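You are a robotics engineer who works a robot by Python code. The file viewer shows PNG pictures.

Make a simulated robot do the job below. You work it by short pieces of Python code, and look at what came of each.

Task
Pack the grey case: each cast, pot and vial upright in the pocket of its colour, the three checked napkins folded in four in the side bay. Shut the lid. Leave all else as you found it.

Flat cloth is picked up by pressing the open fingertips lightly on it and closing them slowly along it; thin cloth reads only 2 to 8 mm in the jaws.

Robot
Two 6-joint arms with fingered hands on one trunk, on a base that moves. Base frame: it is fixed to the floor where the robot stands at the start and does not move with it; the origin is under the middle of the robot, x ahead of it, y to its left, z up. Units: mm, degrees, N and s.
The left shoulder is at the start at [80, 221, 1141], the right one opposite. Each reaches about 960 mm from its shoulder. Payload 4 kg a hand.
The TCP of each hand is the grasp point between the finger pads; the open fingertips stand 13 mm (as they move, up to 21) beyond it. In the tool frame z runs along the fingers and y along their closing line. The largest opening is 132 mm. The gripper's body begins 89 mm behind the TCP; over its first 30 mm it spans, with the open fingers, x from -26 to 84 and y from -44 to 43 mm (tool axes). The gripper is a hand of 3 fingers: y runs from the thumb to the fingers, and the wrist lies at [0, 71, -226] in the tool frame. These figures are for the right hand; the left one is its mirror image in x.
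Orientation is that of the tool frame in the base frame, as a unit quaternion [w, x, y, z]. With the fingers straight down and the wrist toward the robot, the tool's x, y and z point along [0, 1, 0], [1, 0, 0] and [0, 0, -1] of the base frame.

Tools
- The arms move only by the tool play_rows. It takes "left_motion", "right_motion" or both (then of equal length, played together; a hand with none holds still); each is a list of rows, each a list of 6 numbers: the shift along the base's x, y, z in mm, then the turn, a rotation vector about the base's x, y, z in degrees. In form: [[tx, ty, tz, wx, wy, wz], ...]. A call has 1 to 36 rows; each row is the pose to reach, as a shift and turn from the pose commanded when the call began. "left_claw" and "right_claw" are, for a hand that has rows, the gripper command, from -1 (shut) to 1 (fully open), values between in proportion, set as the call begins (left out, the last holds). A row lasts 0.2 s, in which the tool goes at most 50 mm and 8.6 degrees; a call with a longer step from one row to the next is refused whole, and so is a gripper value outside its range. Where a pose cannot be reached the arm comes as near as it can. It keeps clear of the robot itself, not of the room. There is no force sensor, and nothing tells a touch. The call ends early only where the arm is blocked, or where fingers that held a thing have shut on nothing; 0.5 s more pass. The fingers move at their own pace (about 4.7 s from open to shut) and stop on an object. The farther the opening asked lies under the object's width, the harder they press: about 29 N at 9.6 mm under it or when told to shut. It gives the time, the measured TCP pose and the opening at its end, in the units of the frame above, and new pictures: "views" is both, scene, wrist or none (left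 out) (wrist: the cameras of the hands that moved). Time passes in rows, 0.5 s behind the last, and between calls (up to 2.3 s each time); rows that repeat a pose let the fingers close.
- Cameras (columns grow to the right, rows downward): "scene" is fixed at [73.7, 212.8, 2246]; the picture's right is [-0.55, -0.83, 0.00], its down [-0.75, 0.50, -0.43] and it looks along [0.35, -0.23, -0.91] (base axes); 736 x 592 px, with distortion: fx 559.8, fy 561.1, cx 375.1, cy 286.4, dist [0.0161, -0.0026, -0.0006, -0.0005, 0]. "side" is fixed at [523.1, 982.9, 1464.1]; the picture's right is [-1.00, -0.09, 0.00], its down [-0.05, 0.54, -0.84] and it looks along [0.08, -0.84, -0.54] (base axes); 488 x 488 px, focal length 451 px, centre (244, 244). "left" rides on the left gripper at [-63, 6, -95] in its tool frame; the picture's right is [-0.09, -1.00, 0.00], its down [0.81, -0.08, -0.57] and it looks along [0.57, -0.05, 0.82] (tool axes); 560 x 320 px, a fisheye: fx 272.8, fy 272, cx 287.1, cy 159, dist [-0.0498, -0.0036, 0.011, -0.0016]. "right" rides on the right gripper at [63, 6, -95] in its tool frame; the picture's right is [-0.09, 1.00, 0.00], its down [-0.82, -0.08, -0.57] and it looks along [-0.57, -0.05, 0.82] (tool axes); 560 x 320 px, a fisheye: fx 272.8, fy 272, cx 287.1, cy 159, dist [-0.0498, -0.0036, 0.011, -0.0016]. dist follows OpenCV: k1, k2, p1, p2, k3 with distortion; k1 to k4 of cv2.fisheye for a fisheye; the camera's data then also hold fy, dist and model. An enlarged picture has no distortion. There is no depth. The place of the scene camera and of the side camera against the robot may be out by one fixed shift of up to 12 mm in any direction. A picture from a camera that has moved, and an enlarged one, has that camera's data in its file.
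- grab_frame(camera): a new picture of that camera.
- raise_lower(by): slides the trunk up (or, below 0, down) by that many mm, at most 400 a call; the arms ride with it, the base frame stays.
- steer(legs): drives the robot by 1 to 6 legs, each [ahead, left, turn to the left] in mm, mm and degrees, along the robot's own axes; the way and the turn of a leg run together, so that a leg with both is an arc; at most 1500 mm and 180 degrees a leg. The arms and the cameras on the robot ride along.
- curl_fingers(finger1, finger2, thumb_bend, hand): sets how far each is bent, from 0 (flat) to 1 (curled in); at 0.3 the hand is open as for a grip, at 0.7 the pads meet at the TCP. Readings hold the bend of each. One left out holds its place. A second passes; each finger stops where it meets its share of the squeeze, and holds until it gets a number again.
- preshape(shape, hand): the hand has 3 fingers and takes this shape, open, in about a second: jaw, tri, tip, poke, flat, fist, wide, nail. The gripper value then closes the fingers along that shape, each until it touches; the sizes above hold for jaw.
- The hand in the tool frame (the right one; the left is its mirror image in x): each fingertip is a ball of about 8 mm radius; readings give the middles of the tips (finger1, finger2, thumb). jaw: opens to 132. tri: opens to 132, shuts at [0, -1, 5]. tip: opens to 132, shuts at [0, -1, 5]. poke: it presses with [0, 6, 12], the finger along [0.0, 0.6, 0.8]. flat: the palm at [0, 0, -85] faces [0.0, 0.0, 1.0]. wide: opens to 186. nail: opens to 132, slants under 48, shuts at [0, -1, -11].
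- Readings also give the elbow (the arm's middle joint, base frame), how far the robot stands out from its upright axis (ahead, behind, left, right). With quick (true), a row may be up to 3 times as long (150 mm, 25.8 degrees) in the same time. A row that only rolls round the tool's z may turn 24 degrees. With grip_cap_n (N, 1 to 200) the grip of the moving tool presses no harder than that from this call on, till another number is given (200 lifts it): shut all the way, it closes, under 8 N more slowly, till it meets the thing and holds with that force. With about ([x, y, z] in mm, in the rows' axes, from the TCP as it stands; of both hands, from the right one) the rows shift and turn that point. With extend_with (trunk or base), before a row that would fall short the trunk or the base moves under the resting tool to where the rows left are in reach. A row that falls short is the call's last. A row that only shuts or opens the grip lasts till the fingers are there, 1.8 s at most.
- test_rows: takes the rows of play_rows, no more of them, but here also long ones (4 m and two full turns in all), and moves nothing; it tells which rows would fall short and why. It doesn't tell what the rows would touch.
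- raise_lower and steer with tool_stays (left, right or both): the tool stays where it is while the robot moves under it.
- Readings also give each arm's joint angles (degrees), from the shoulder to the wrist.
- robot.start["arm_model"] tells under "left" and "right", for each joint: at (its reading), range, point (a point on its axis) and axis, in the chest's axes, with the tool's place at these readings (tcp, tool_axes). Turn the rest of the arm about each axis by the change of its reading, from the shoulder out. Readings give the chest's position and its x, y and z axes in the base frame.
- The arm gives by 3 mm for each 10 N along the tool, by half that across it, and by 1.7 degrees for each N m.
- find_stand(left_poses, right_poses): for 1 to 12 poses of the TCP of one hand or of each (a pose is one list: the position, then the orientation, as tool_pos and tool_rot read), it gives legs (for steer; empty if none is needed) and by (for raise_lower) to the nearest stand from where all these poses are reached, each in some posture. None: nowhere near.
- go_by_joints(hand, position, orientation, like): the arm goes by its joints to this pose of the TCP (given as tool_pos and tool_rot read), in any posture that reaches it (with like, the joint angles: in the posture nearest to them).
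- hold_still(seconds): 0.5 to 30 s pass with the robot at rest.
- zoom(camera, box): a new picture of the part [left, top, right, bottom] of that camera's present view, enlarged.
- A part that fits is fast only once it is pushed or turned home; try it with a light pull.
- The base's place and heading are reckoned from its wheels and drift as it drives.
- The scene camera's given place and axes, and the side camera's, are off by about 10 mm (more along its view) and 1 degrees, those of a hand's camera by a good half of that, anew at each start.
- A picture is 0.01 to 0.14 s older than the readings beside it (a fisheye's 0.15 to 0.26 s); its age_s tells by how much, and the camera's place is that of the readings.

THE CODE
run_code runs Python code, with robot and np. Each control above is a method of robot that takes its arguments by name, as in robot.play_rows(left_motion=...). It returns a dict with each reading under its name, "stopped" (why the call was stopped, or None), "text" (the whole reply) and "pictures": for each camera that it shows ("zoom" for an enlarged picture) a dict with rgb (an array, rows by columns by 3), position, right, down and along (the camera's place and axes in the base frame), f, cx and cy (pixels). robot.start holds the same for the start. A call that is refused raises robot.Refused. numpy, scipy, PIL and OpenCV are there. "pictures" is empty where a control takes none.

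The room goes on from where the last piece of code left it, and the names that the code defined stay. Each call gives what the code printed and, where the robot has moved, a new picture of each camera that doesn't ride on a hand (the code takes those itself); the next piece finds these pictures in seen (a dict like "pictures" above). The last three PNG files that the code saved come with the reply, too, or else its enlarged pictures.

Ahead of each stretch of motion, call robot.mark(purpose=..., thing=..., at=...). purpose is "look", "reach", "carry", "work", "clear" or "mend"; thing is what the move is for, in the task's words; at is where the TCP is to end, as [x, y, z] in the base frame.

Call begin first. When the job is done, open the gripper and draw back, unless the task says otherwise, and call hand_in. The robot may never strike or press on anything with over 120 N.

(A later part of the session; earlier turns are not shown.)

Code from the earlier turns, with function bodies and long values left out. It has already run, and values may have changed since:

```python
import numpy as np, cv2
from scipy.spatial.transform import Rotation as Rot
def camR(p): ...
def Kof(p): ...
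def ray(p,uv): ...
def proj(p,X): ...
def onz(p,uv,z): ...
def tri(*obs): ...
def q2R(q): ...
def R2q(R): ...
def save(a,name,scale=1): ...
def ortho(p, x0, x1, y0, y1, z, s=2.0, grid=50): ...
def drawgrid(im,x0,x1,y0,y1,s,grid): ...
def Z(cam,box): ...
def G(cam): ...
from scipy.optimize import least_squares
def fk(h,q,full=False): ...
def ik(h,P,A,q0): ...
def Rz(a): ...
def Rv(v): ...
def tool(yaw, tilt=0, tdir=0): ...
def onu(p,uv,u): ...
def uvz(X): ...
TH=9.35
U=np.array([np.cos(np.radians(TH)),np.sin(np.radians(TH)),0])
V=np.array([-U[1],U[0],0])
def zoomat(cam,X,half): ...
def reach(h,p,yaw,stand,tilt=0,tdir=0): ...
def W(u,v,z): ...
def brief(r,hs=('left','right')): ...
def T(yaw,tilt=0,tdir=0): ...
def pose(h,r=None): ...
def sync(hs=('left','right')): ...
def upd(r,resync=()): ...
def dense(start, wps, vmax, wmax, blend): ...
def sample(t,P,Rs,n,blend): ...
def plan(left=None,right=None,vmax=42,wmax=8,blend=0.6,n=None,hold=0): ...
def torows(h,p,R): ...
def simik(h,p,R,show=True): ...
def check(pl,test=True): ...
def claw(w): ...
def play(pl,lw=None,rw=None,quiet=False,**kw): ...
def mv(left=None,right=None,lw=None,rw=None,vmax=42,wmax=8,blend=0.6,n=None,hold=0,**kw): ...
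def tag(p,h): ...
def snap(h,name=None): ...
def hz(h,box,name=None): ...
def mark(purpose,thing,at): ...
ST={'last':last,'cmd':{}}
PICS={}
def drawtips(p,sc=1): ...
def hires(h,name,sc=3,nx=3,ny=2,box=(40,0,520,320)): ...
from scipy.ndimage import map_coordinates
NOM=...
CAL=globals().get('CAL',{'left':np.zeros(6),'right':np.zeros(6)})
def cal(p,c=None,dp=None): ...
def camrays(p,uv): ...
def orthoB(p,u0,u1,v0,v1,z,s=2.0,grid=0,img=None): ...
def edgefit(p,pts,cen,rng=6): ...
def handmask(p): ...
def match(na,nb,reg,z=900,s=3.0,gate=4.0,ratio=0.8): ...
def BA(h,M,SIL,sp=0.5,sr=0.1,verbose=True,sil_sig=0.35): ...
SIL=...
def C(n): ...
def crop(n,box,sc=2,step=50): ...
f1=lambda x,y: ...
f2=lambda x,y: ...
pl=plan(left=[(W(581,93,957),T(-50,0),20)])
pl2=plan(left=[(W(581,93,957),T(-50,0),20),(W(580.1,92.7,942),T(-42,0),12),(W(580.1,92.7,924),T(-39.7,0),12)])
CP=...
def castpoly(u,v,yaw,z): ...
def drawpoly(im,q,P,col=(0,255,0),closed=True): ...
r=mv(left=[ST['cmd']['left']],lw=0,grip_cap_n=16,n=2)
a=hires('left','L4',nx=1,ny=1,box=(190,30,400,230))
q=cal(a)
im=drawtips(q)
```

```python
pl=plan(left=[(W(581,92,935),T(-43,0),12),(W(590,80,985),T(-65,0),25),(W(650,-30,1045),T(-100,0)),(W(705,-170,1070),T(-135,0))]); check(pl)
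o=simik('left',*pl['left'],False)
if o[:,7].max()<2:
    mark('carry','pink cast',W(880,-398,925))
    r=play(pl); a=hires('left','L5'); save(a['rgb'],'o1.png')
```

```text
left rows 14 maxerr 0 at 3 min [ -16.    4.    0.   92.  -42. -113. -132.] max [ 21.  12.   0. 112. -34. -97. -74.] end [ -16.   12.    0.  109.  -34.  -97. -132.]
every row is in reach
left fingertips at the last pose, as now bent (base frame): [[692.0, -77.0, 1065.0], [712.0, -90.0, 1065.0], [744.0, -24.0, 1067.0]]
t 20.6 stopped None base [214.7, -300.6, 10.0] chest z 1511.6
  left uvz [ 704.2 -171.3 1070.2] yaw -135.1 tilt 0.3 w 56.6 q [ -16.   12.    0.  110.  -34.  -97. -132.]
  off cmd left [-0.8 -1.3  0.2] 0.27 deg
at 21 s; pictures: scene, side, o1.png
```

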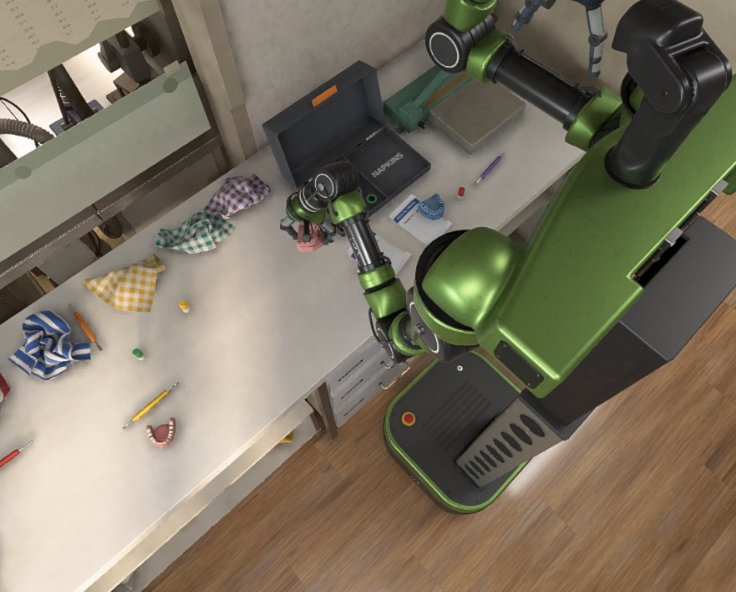

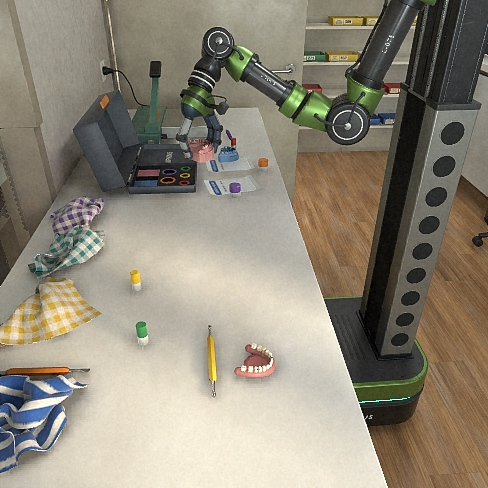

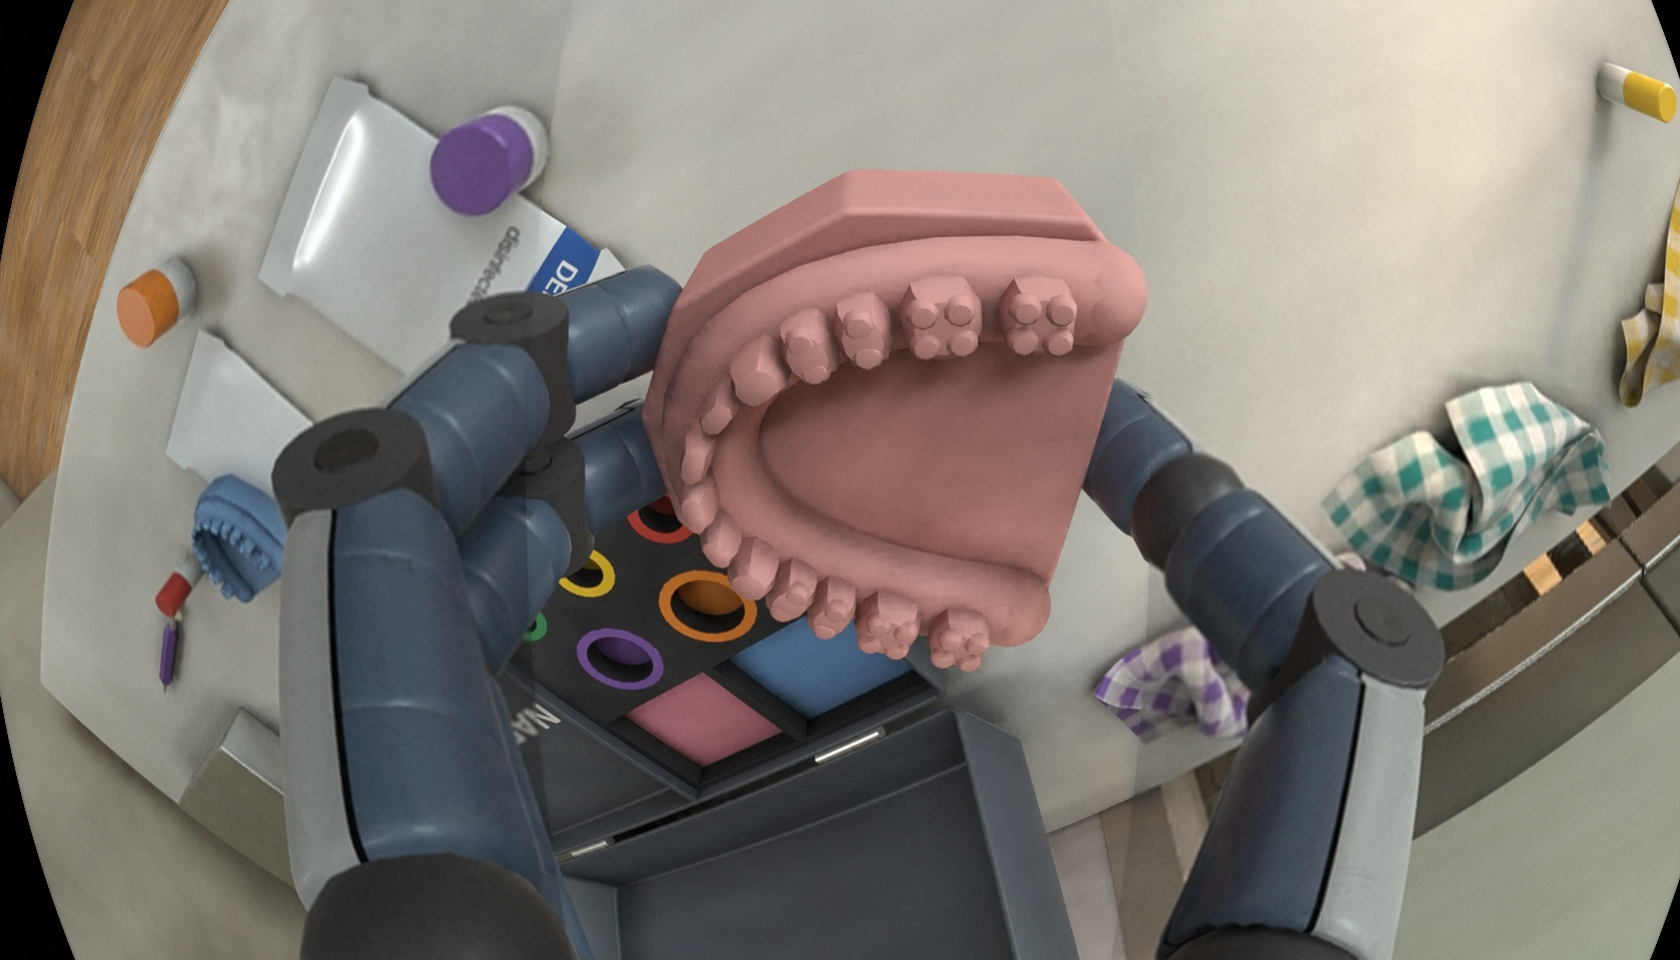

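```python
r=upd(robot.raise_lower(by=-70),('left','right')); brief(r)
pl=plan(left=[(W(790,-290,1000),T(-165,0))]); check(pl)
r=play(pl); a=hires('left','L6'); save(a['rgb'],'o1.png')
save(np.hstack([orthoB(C('L5'),720,940,-480,-260,919,3,20),orthoB(C('L6'),720,940,-480,-260,919,3,20)]),'o2.png')
```

```text
t 22.0 stopped None base [214.7, -300.6, 10.0] chest z 1441.4
  left uvz [ 704.6 -170.8 1000.9] yaw -135.0 tilt 0.1 w 56.6 q [ -16.   12.    0.  110.  -34.  -97. -132.]
  right uvz [ 441.3 -530.4 1528. ] yaw 0.6 tilt 0.0 w 131.8 q [ -4.  82.   0. 123.  -3. 114.   2.]
left rows 4 maxerr 0 at 3 min [ -23.   15.    0.   90.  -32.  -93. -146.] max [ -18.   25.    0.  105.  -23.  -82. -135.] end [ -23.   25.    0.   90.  -23.  -82. -146.]
every row is in reach
left fingertips at the last pose, as now bent (base frame): [[788.0, -162.0, 995.0], [798.0, -183.0, 995.0], [860.0, -142.0, 997.0]]
t 23.5 stopped None base [214.7, -300.6, 10.0] chest z 1441.7
  left uvz [ 789.5 -290.5  999.7] yaw -165.1 tilt 0.2 w 56.6 q [ -23.   25.    0.   90.  -23.  -82. -146.]
  off cmd left [-0.5 -0.5 -0.3] 0.20 deg
at 23 s; pictures: scene, side, o1.png, o2.png
```

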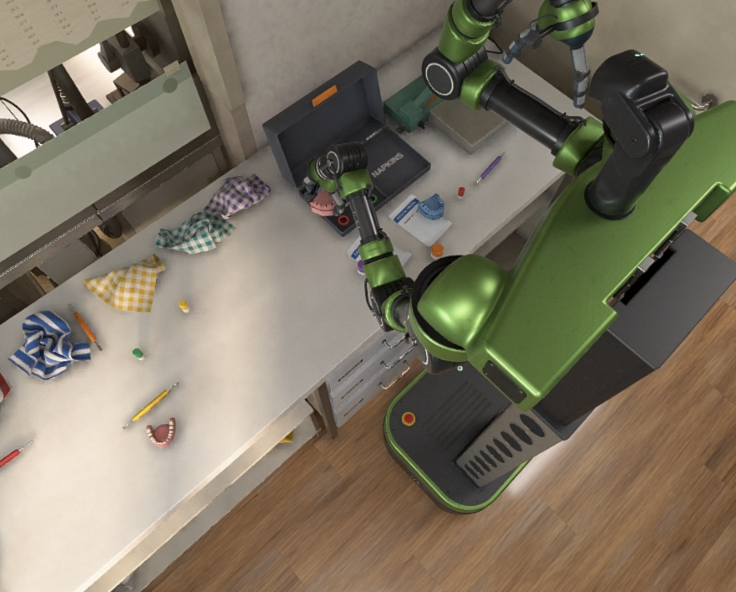

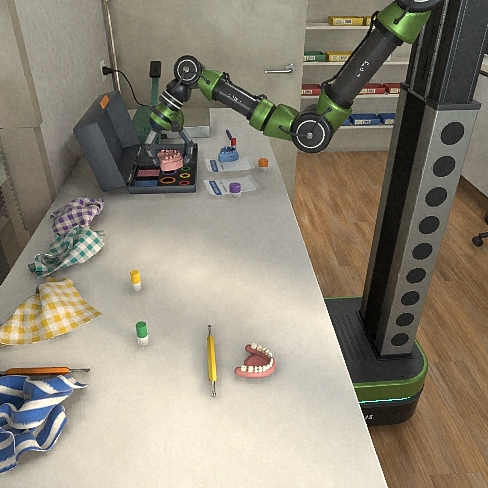

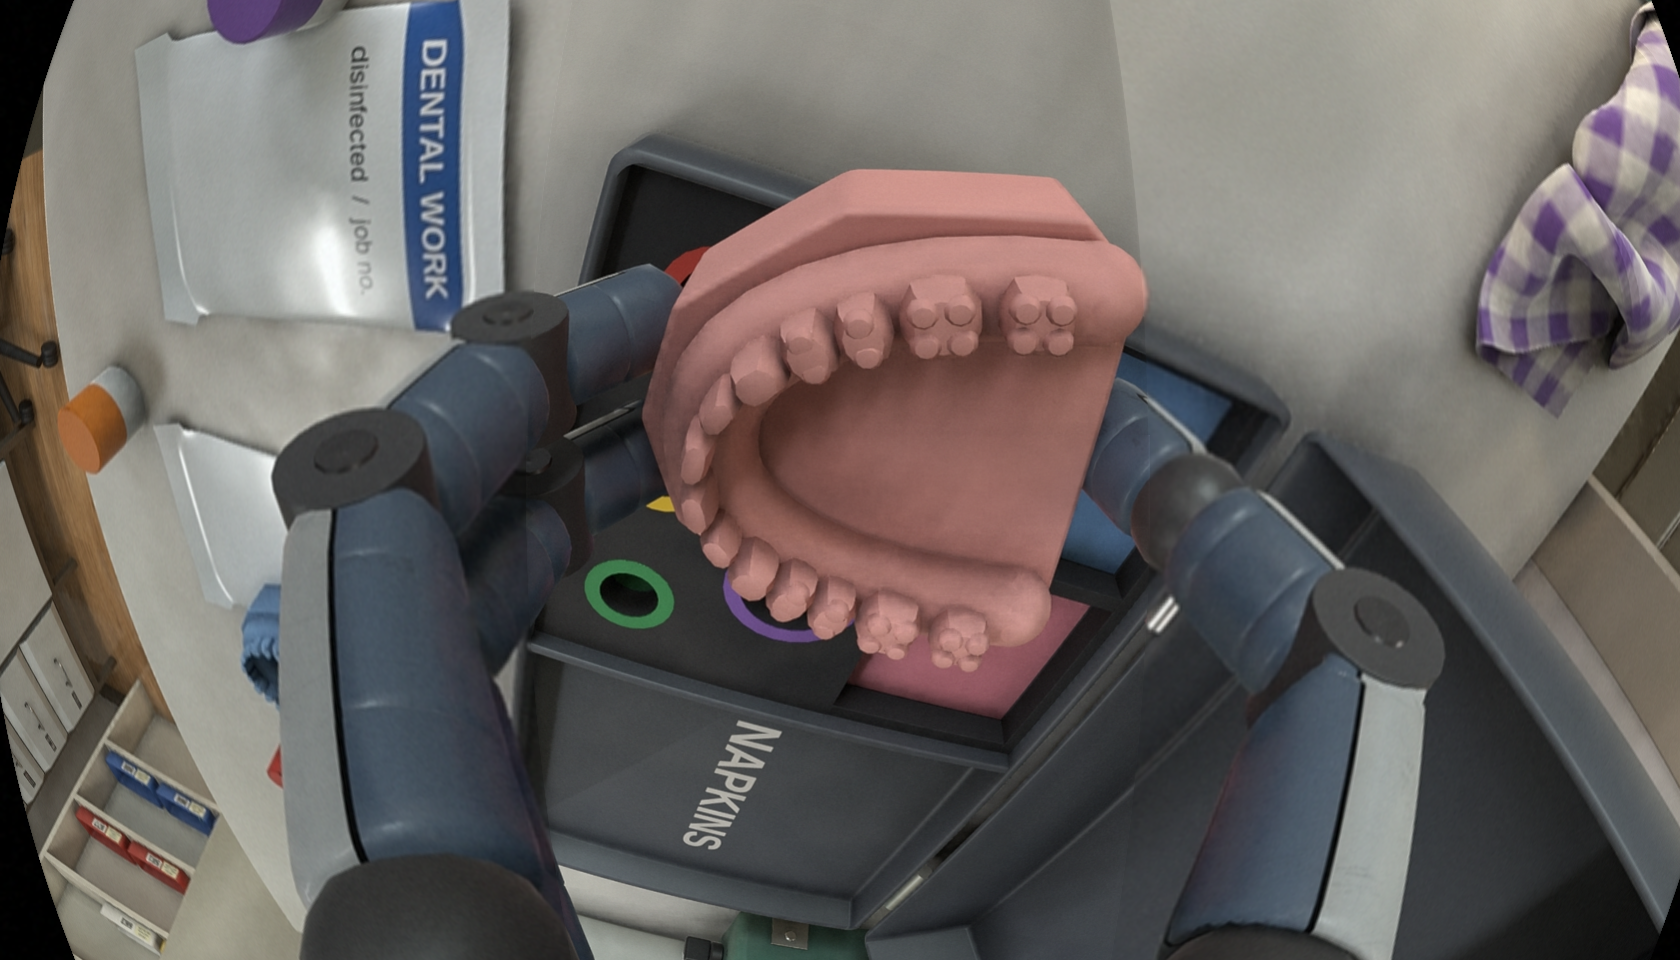

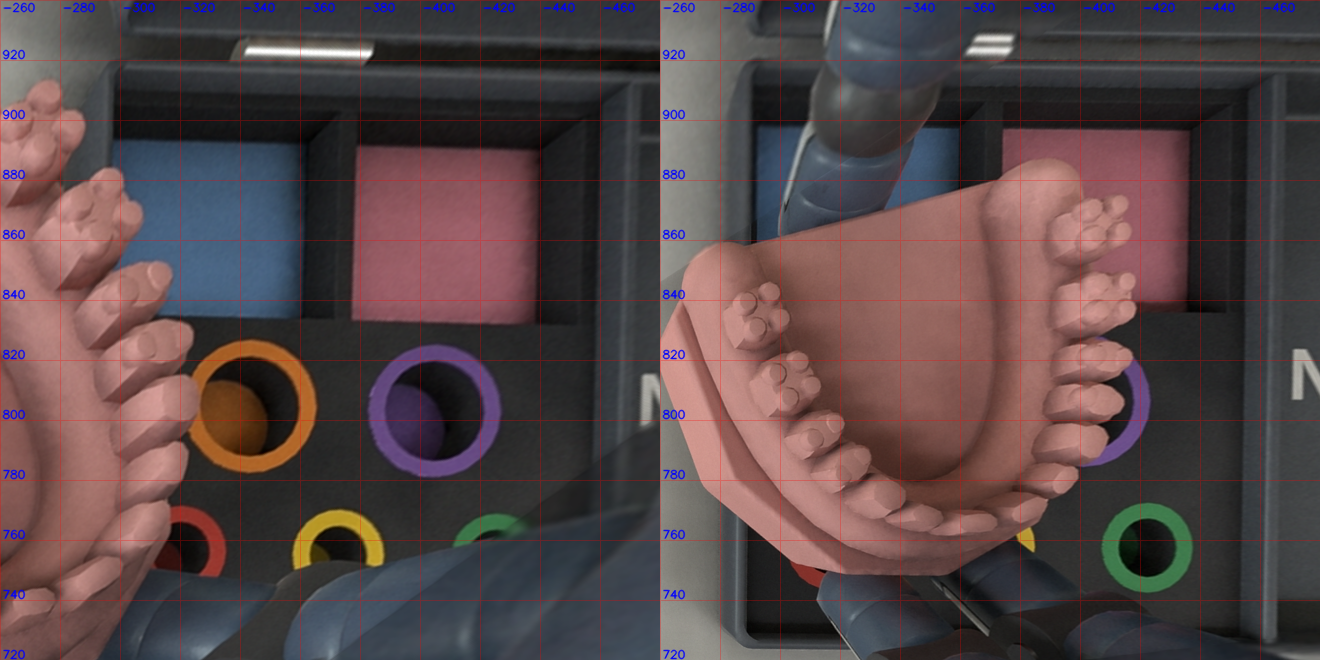

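```python
pl=plan(left=[(W(870,-405,975),T(-180,0))],vmax=35); check(pl)
r=play(pl); a=hires('left','L7'); save(a['rgb'],'o1.png')
for n in ('L0','L1','L2','L3','L4','L5','L6','L7'):
    p=PICS[n]; tR=camR(p).T@NOM['left'][1]; tp=p['position']-tR@np.array([-63.8,5.9,-95.2])
    print(n,uvz(tp),uvz(p['tp']),np.degrees(Rot.from_matrix(tR@p['tR'].T).as_rotvec()).round(2).tolist(),'tilt',np.round(np.degrees(uvz(tR[:,2])[:2]),2).tolist(),np.round(np.degrees(uvz(p['tR'][:,2])[:2]),2).tolist())
```

```text
left rows 5 maxerr 0 at 3 min [ -28.   28.    0.   54.  -22.  -79. -148.] max [ -24.   43.    0.   84.  -20.  -62. -147.] end [ -28.   43.    0.   54.  -20.  -62. -148.]
every row is in reach
left fingertips at the last pose, as now bent (base frame): [[886.0, -252.0, 970.0], [890.0, -276.0, 970.0], [960.0, -252.0, 972.0]]
t 25.8 stopped None base [214.7, -300.6, 10.0] chest z 1441.7
  left uvz [ 870.2 -404.9  973.8] yaw -179.7 tilt 0.2 w 56.6 q [ -28.   43.    0.   55.  -20.  -62. -148.]
  off cmd left [ 0.2  0.1 -1.2] 0.35 deg
L0 [ 439.6   99.8 1010.8] [ 440.    99.7 1010.9] [-0.01, 0.09, 0.07] tilt [18.89, 20.01] [18.99, 19.98]
L1 [ 523.9  105.5 1010. ] [ 524.   105.6 1010.2] [-0.05, 0.07, 0.16] tilt [9.95, 6.36] [10.05, 6.37]
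L2 [589.1 106.7 975. ] [589.3 106.8 975.1] [0.0, 0.03, 0.08] tilt [-0.25, -0.04] [-0.22, -0.04]
L3 [579.3  92.4 925. ] [579.6  92.4 925.2] [0.1, 0.09, 0.06] tilt [-0.1, -0.14] [-0.03, -0.25]
L4 [579.7  92.  915.5] [580.   92.  915.6] [-0.01, 0.07, 0.1] tilt [-0.14, -0.15] [-0.07, -0.15]
L5 [ 704.2 -171.7 1070.1] [ 704.2 -171.3 1070.2] [0.01, 0.11, 0.15] tilt [0.1, 0.17] [0.21, 0.15]
L6 [ 789.2 -291.1  999.6] [ 789.5 -290.5  999.7] [-0.03, 0.09, 0.03] tilt [-0.1, 0.15] [-0.01, 0.16]
L7 [ 869.9 -405.4  973.7] [ 870.2 -404.9  973.8] [0.03, 0.09, -0.02] tilt [-0.1, -0.12] [-0.01, -0.16]
at 26 s; pictures: scene, side, o1.png
```

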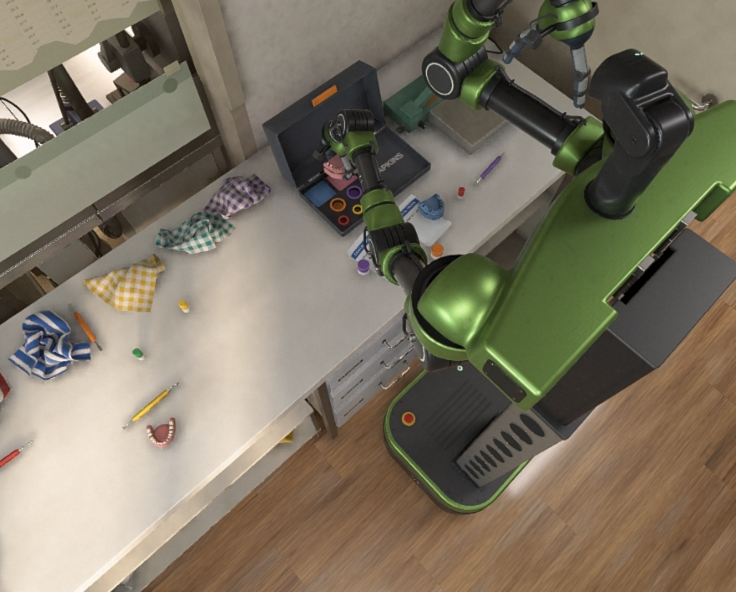

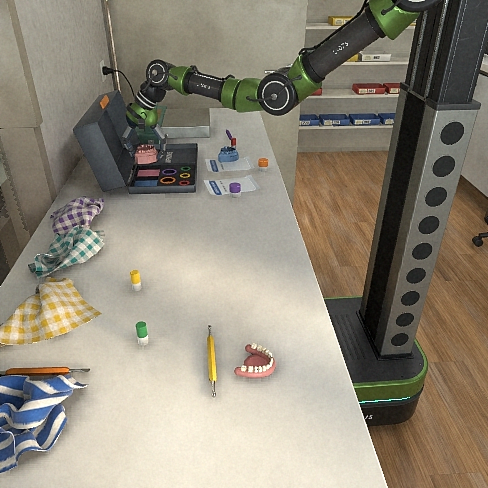

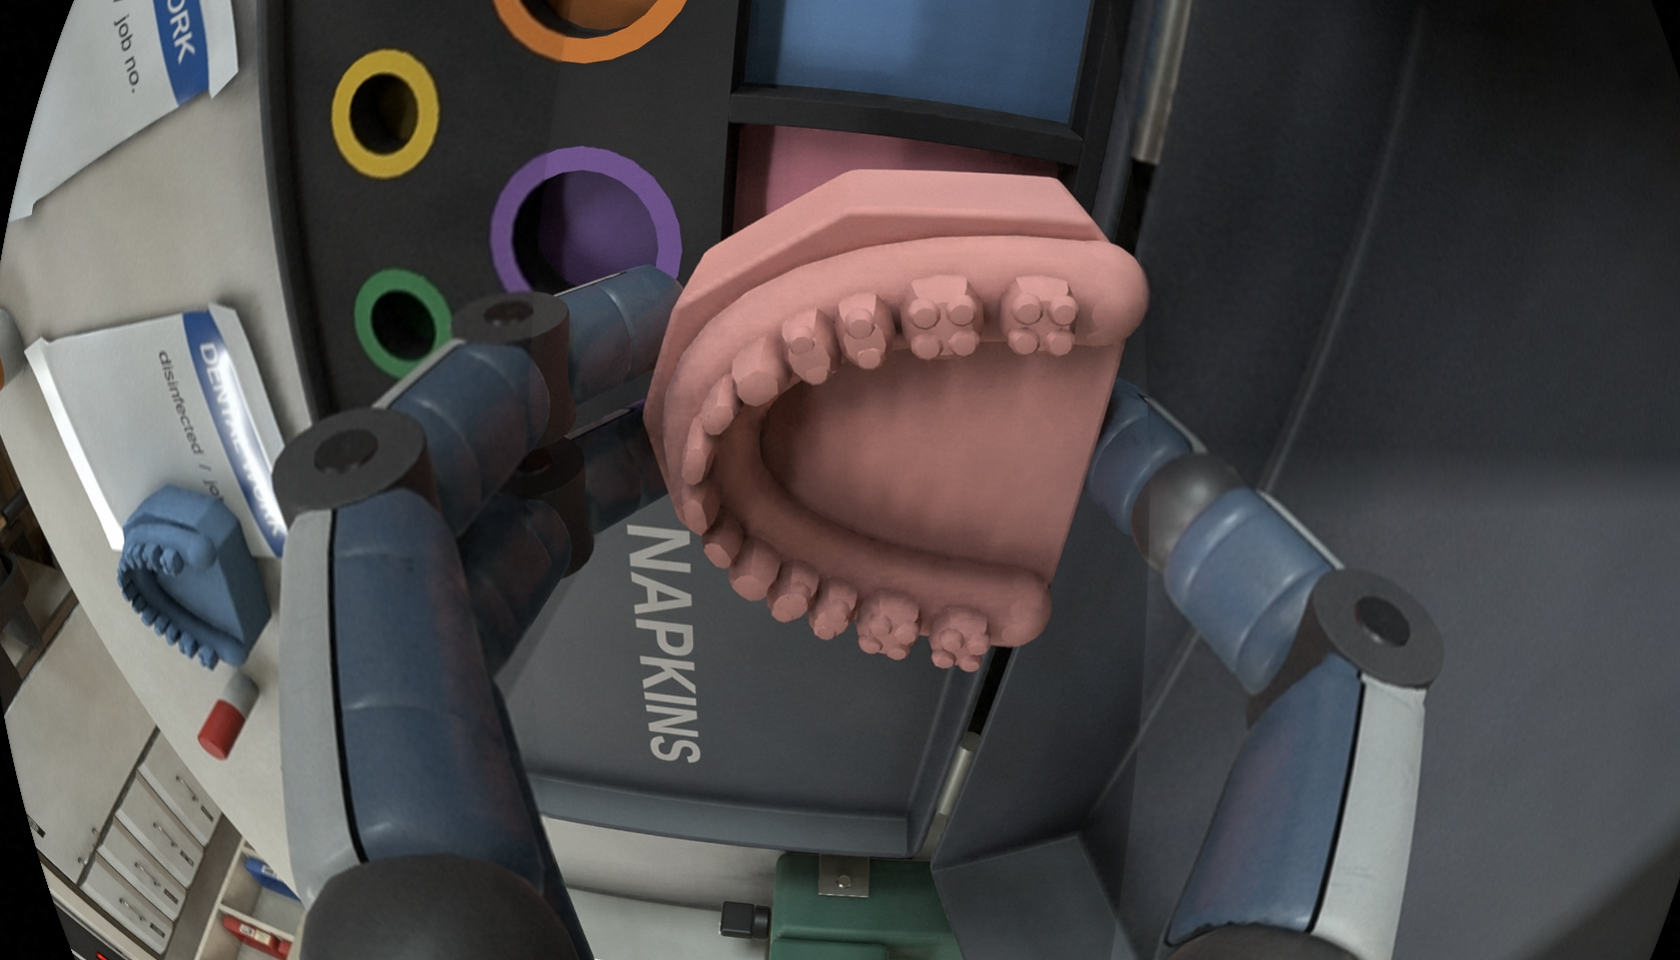

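```python
lib6=r'''
def fixpose(p):
    h=p['hand']; p['tR']=camR(p).T@CAMROT[h]; return p
def circfit(P,R=None):
    P=np.array(P); c=P.mean(0)
    A=np.c_[2*P,np.ones(len(P))]; s=np.linalg.lstsq(A,(P**2).sum(1),rcond=None)[0]; x0=np.r_[s[:2],np.sqrt(s[2]+s[0]**2+s[1]**2)]
    r=least_squares(lambda x:np.hypot(*(P-x[:2]).T)-x[2],x0,loss='cauchy',f_scale=0.25)
    return r.x,int((abs(r.fun)<0.4).sum())
HUE={'red':(0,10),'orange':(13,7),'yellow':(24,8),'green':(68,16),'purple':(135,14),'blue':(105,10)}
def colmask(im,col,smin=85,vmin=45):
    hsv=cv2.cvtColor(im,cv2.COLOR_RGB2HSV).astype(int); h0,dh=HUE[col]
    return (abs((hsv[...,0]-h0+90)%180-90)<=dh)&(hsv[...,1]>smin)&(hsv[...,2]>vmin)
def ringfit(q,col,u,v,R,z=920,tol=4,s=8,ang=None,show=False):
    w=R+12; im=orthoB(q,u-w,u+w,v-w,v+w,z,s); m=cv2.GaussianBlur(colmask(im,col).astype(np.float32),(0,0),1.2)
    val=cv2.GaussianBlur(im.max(2).astype(np.float32)-im.min(2),(0,0),1.2)
    c=np.array([0.,0.])
    for it in range(3):
        pts=[]
        for a in np.radians(np.arange(0,360,4) if ang is None else ang):
            t=np.arange(R-tol,R+tol,0.06); d=np.array([np.cos(a),np.sin(a)]); P=c+t[:,None]*d
            co=[(w-P[:,0])*s-.5,(w-P[:,1])*s-.5]; mm=map_coordinates(m,co,order=1); g=np.gradient(map_coordinates(val,co,order=1))
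            ok=np.where((mm[:-1]>.5)&(mm[1:]<=.5))[0]
            if len(ok):
                k=ok[-1]; lo=max(k-14,0); k=lo+g[lo:k+14].argmin(); pts.append(P[k])
        if len(pts)<8: return None
        x,n=circfit(pts); c=x[:2]; tol=max(tol*0.6,1.6); R=x[2] if abs(x[2]-R)<2 else R
    X=W(u+x[0],v+x[1],z)
    if show:
        cv2.circle(im,(int(((w-x[1])*s-.5)*16),int(((w-x[0])*s-.5)*16)),int(x[2]*s*16),(0,255,255),1,cv2.LINE_AA,4); ST.setdefault('dbg',[]).append(cv2.resize(im,(300,300)))
    return dict(uv=(u+x[0],v+x[1]),R=x[2],n=n,px=proj(q,X)[0],z=z,cz=q['position'][2])
'''
open('lib6.py','w').write(lib6); exec(lib6)
CAMROT={}
for h in ('left','right'):
    Ms=[camR(p)@p['tR'] for p in PICS.values() if p['hand']==h and p.get('model')=='fisheye']
    u_,s_,v_=np.linalg.svd(np.mean(Ms,0)); CAMROT[h]=u_@v_
for p in PICS.values(): fixpose(p)
_tag=tag
def tag(p,h):
    q=_tag(p,h)
    return fixpose(q) if np.linalg.norm(q['position']-q['tp'])<200 else q
RG={'orange':(805,-342,22),'purple':(805,-404,22),'red':(757,-320,15),'yellow':(757,-372,15),'green':(757,-424,15)}
ST['dbg']=[]; RF={}
for n,cols in (('L5',['orange','purple','yellow']),('L6',['green']),('L7',['purple','yellow','green','orange'])):
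    for col in cols:
        f=ringfit(cal(PICS[n]),col,*RG[col],show=True); RF[n,col]=f; print(n,col,np.round(f['uv'],2).tolist(),round(f['R'],2),f['n'])
save(np.vstack([np.hstack(ST['dbg'][:4]),np.hstack(ST['dbg'][4:8])]),'o1.png')
for n in ('L4','L5','L6','L7'): PICS[n]['held']=[((0,0,5),50),((0,-20,-5),42),((20,-20,-5),30),((-20,-20,-5),30)]
ML=[]
for x,y in (('L0','L1'),('L1','L2'),('L0','L2'),('L2','L3'),('L1','L3')):
    m=match(x,y,(480,1130,-150,560),905,2.5,gate=2); print(x,y,len(m)); ML+=m
for x,y in (('L5','L6'),('L6','L7'),('L5','L7')):
    m=match(x,y,(480,1130,-700,100),900,2.5,gate=3); print(x,y,len(m)); ML+=m
MR=[(a,RF[a,col]['px'],b,RF[b,col]['px'],None) for a,b,col in (('L5','L7','purple'),('L5','L7','yellow'),('L5','L7','orange'),('L6','L7','green'))]
c,dp=BA('left',ML+MR*2,SIL['left'])
```

```text
L5 orange [803.83, -342.37] 22.06 75
L5 purple [802.28, -403.52] 21.95 80
L5 yellow [754.26, -371.93] 15.34 52
L6 green [757.24, -421.62] 14.94 90
L7 purple [808.34, -399.58] 21.62 56
L7 yellow [760.65, -368.71] 14.82 90
L7 green [760.22, -420.44] 14.79 58
L7 orange [808.93, -338.65] 21.75 34
L0 L1 29
L1 L2 34
L0 L2 3
L2 L3 18
L1 L3 32
L5 L6 10
L6 L7 33
L5 L7 1
n 168 cal [1.74, 4.67, -6.51, 0.4, 0.11, -1.19] sd [0.39, 0.45, 0.39, 0.13, 0.13, 0.12] med mrad 0.54
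 sil [[-1.3, -0.7, -0.5, -0.3, -0.1, -0.1], [0.4, 0.4, 0.4, 0.3, 0.1], [-0.2, -0.1, 0.1, 0.1, 0.3, 0.7, 0.5]]
 dp {'L0': [0.52, -0.34, 0.37, 0.04, -0.06, 0.03], 'L1': [-0.14, 0.25, -0.31, -0.18, 0.11, -0.06], 'L2': [-0.53, 0.3, 0.37, 0.16, -0.08, 0.04], 'L3': [0.15, -0.21, -0.43, -0.01, 0.0, -0.05], 'L5': [0.5, 0.48, 0.05, 0.09, -0.02, 0.18], 'L6': [-0.08, 0.3, -0.25, 0.0, 0.05, -0.0], 'L7': [-0.42, -0.78, 0.2, -0.04, -0.05, -0.03]}
at 26 s; pictures: o1.png
```

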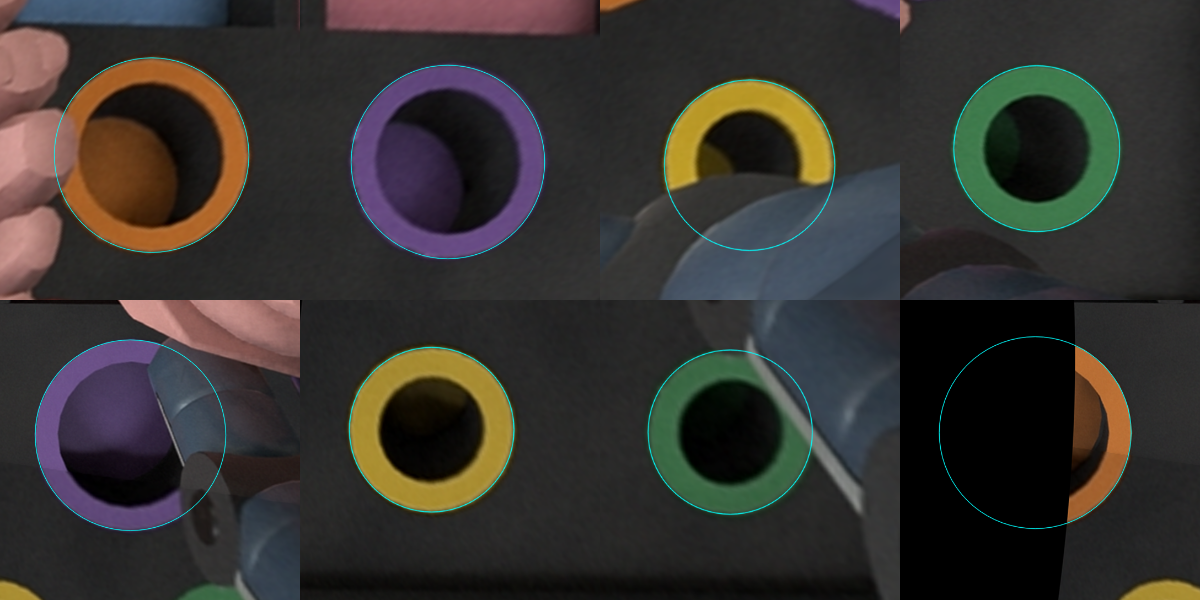

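```python
CAL['left']=c; DP=dict(dp)
for m in MR: X,e=tri((C(m[0]),m[1]),(C(m[2]),m[3])); print(m[0],m[2],uvz(X),np.round(e,2))
for (n,col),f in RF.items():
    print(n,col,uvz(onz(C(n),f['px'],920)),uvz(onz(cal(PICS[n]),f['px'],920)))
def gam(im,g=0.55): return (255*(im/255.)**g).astype(np.uint8)
save(np.hstack([drawgrid(gam(orthoB(C(n),820,935,-465,-350,919.5,5.5)),820,935,-465,-350,5.5,10) for n in ('L5','L6','L7')]),'o1.png')
# cast in the hand
a=hz('left',[200,40,400,240],'Lz7'); q=cal(a); p=a
save(a['rgb'],'o2.png',2)
```

```text
L5 L7 [ 807.1 -401.9  917. ] [0.1 0.1]
L5 L7 [ 758.5 -371.   917. ] [0.1 0.1]
L5 L7 [ 807.4 -340.   918.2] [0.1 0.1]
L6 L7 [ 758.6 -423.3  916.8] [0. 0.]
L5 orange [ 806.3 -338.6  920. ] [ 805.2 -339.7  920. ]
L5 purple [ 805.3 -399.   920. ] [ 804.  -400.1  920. ]
L5 yellow [ 757.2 -368.3  920. ] [ 756.  -369.3  920. ]
L6 green [ 758.7 -420.1  920. ] [ 758.8 -420.7  920. ]
L7 purple [ 808.1 -400.7  920. ] [ 808.7 -400.   920. ]
L7 yellow [ 760.5 -370.4  920. ] [ 761.  -369.7  920. ]
L7 green [ 760.6 -421.8  920. ] [ 761.2 -421.   920. ]
L7 orange [ 808.1 -340.   920. ] [ 808.6 -339.3  920. ]
at 26 s; pictures: o1.png, o2.png
```

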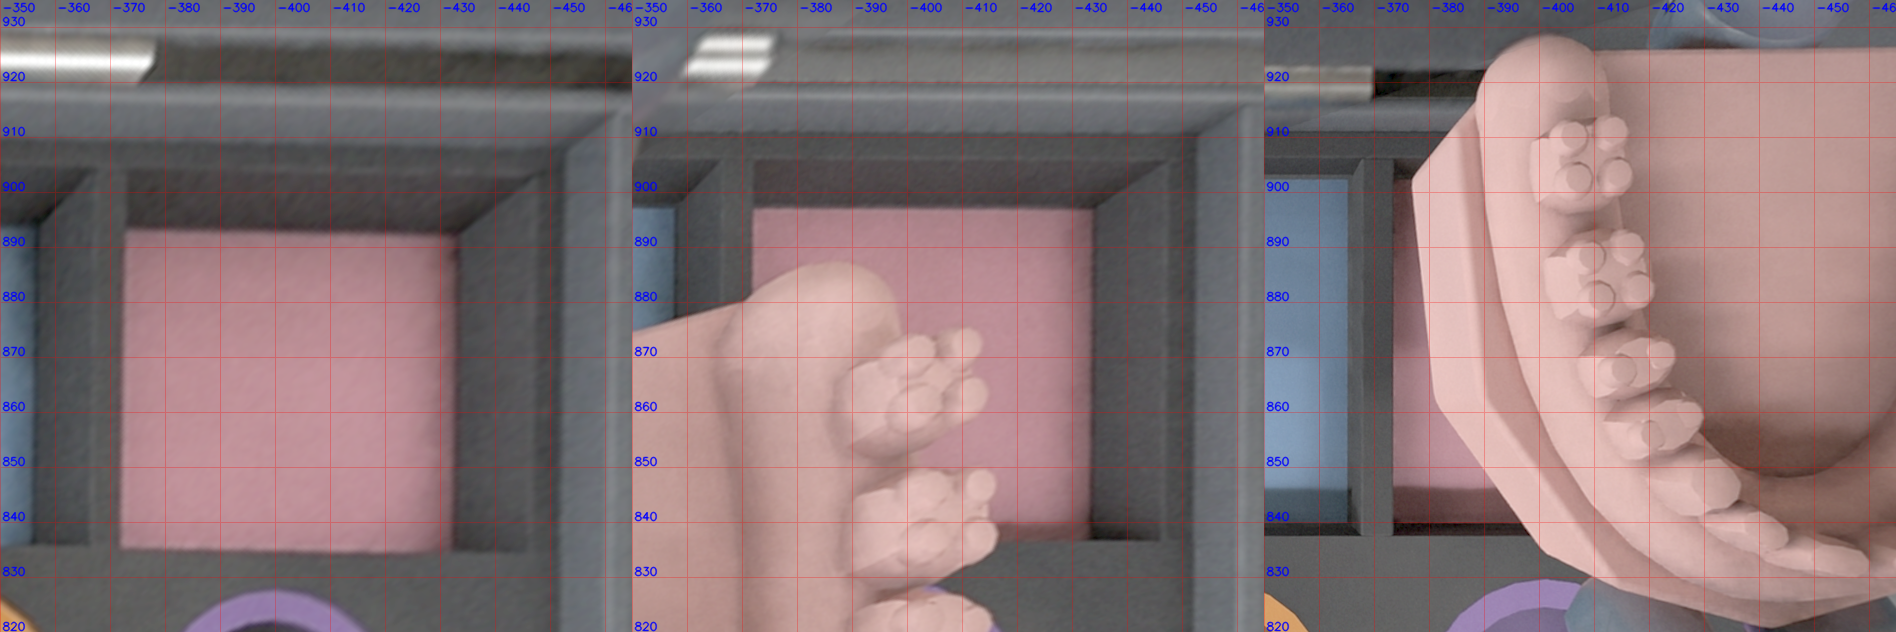

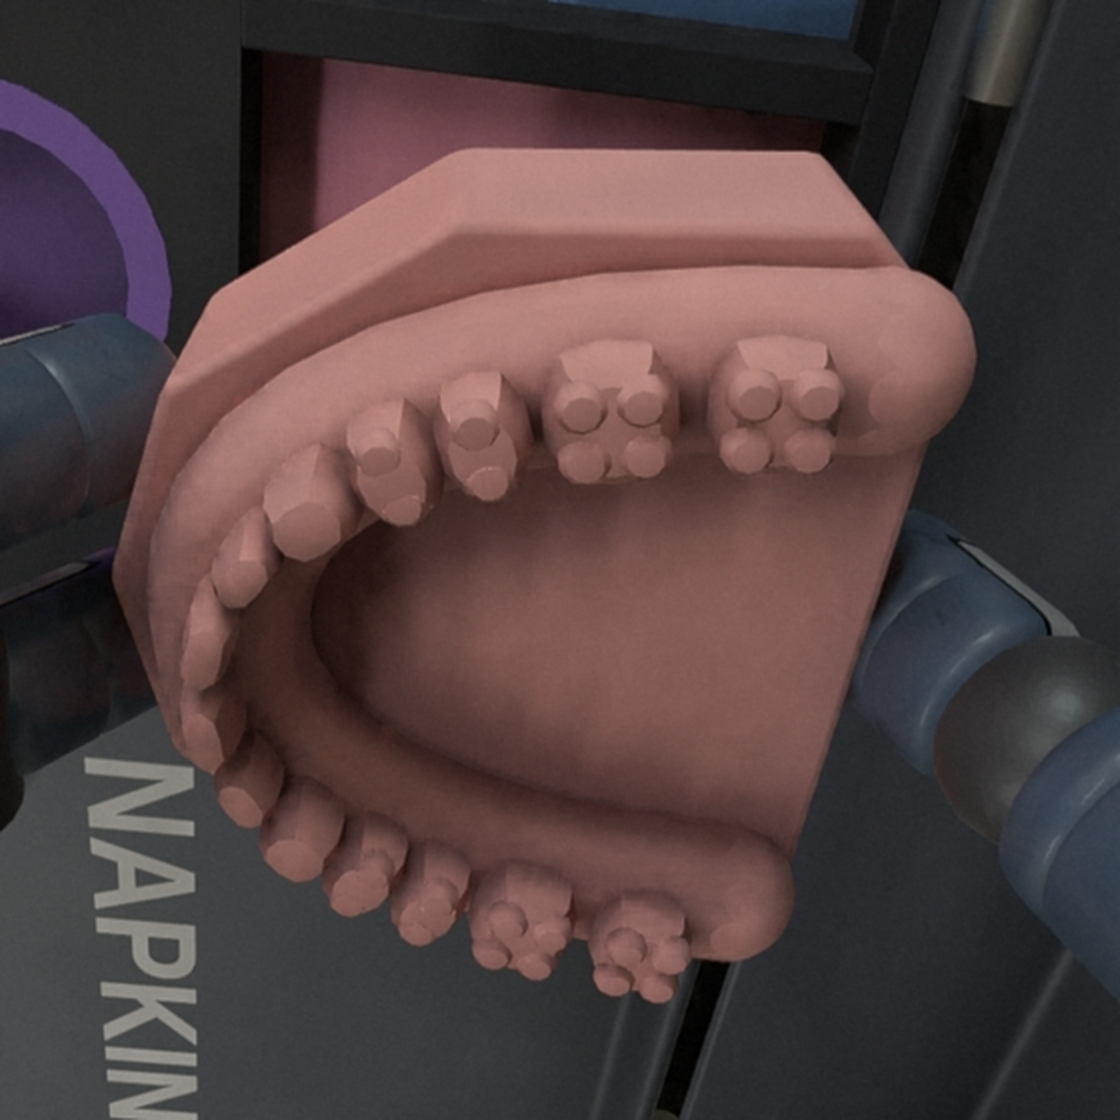

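```python
def cverts(sh):
    wE,aA,wA,aB,wB,aC,wC,L,H=sh
    d={'E':(0,-wE),'A':(aA,-wA),'B':(aB,-wB),'C':(aC,-wC),'D':(L,0)}
    for k in 'EABC': d[k+'2']=(d[k][0],-d[k][1])
    return {k:np.array([a-L/2,b,0]) for k,(a,b) in d.items()},H
half=lambda x,y:(x/2-.25,y/2-.25)
OB=[('L1','A',0,f1(392,62)),('L1','B',0,f1(187,152)),('L1','E',0,f1(481,95)),('L1','E2',0,f1(602,425)),('L1','A',1,f1(374,124)),('L1','B',1,f1(160,212)),('L1','C',1,f1(68,355)),('L1','D',1,f1(95,465)),
 ('L2','B',1,f2(868,108)),('L2','C',1,f2(722,272)),('L2','D',1,f2(727,432)),('L2','C2',1,f2(808,560)),('L2','B2',1,f2(1012,632)),('L2','A',0,f2(1138,12)),
 ('L3','B',0,(862,153)),('L3','A',0,(1046,159)),('L3','B',1,(852,186)),('L3','A',1,(1068,191)),('L3','C',0,(722,232)),('L3','C',1,(699,277)),('L3','D',1,(667,381)),('L3','C2',1,(697,474))]
LN=[('L3',(1110,310)),('L3',(1052,530)),('L2',f2(1255,130)),('L2',f2(1322,500))]
OH=[('B',0,half(462,149)),('A',0,half(818,153)),('B',1,half(455,232)),('A',1,half(872,238)),('C',0,half(214,294)),('C',1,half(163,392)),('D',1,half(113,578))]
LH=[half(918,460),half(800,840)]
def rdist(q,px,X):
    d=ray(q,px)[0]; w=X-q['position']; return w-d*(w@d)
def ldist(q,px,X1,X2):
    d=ray(q,px)[0]; n=np.cross(d,X2-X1); n/=np.linalg.norm(n); return [(X1-q['position'])@n]
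def castres(q,sh,ps,OH,LH):
    Vv,H=cverts(sh); R=Rz(TH+ps[3])
    if len(ps)>4: R=Rv(U*ps[4]+V*ps[5])@R
    P=lambda k,t:W(*ps[:3])+R@(Vv[k]+[0,0,H*t])
    return np.concatenate([rdist(q,px,P(k,t)) for k,t,px in OH]+[ldist(q,px,P('E',1),P('E2',1)) for px in LH])
qh=cal(PICS['Lz7']); QS={n:C(n) for n in ('L1','L2','L3')}
def ff(x):
    sh=x[:9]
    return np.concatenate([castres(QS[n],sh,x[9:13],[o[1:] for o in OB if o[0]==n],[l[1] for l in LN if l[0]==n]) for n in QS]+[castres(qh,sh,x[13:17],OH,LH)])
s=least_squares(ff,np.r_[28,9.6,37,40.6,33.8,61.8,18.8,67,20,581,91.6,895,-39.7,870,-405,953,-180],loss='soft_l1',f_scale=.4)
SH=s.x[:9]; print('shape',SH,'\ntable',s.x[9:13],'\nheld',s.x[13:],'rms',np.sqrt(np.mean(s.fun**2)),'tcp',uvz(qh['tp']))
q7=cal(PICS['L7'])
for z in (916.5,917.5):
    print(z,'pink top corners (L7 raw)',uvz(onz(qh,[half(241,46),half(862,126)],z)).round(1).tolist())
im=np.hstack([drawgrid(gam(orthoB(q,825,925,-465,-365,917,6)),825,925,-465,-365,6,10) for q in (C('L5'),C('L6'),q7)]); save(im,'o1.png')
```

```text
shape [28.1  9.5 36.5 40.  33.3 61.1 18.1 66.  20. ] 
table [579.7  91.8 896.5 -39.4] 
held [ 868.9 -405.   957.3 -179.9] rms 0.3284802507378362 tcp [ 870.2 -404.9  973.8]
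916.5 pink top corners (L7 raw) [[837.7, -373.2, 916.5], [907.8, -373.3, 916.5]]
917.5 pink top corners (L7 raw) [[837.8, -373.0, 917.5], [907.5, -373.2, 917.5]]
at 26 s; pictures: o1.png
```

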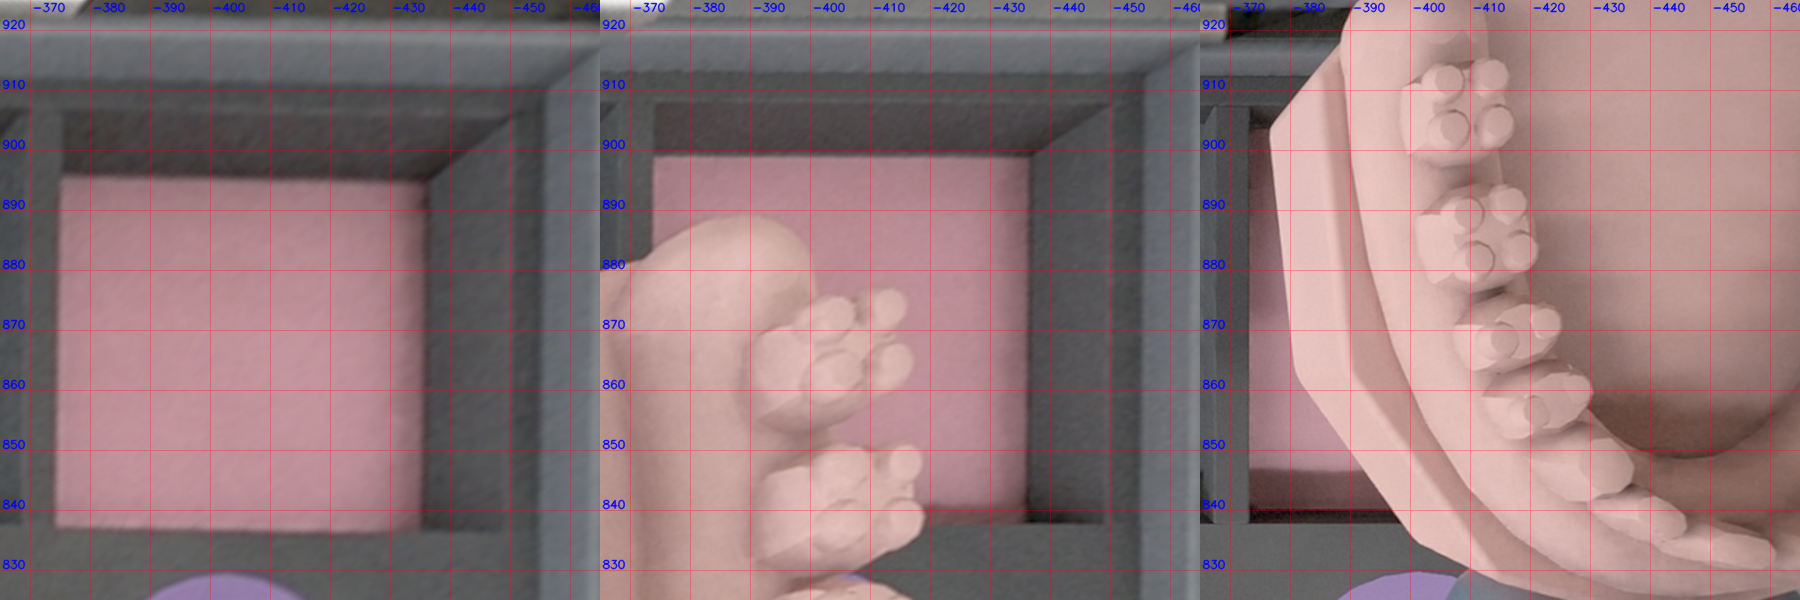

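```python
mark('carry','pink cast',W(873.6,-411.3,934))
r=mv(left=[(W(873.4,-411.3,958),T(-180,0),10),(W(873.4,-411.3,938),T(-180,0),7)])
a=hires('left','L8',nx=2,ny=1,box=(130,0,440,200)); save(gam(a['rgb'][:700,300:1400],.7),'o1.png')
s=Z('side',[120,130,200,210]); save(gam(s['rgb'],.7),'o2.png',2)
q=cal(a); save(drawgrid(gam(orthoB(q,790,935,-440,-340,917,6)),790,935,-440,-340,6,10),'o3.png')
```

```text
t 27.4 stopped None base [214.7, -300.6, 10.0] chest z 1441.7
  left uvz [ 873.8 -411.8  937.6] yaw -179.9 tilt 0.2 w 56.6 q [ -29.   45.    0.   45.  -22.  -55. -145.]
  off cmd left [ 0.4 -0.5 -0.4] 0.22 deg
at 27 s; pictures: scene, side, o1.png, o2.png, o3.png
```

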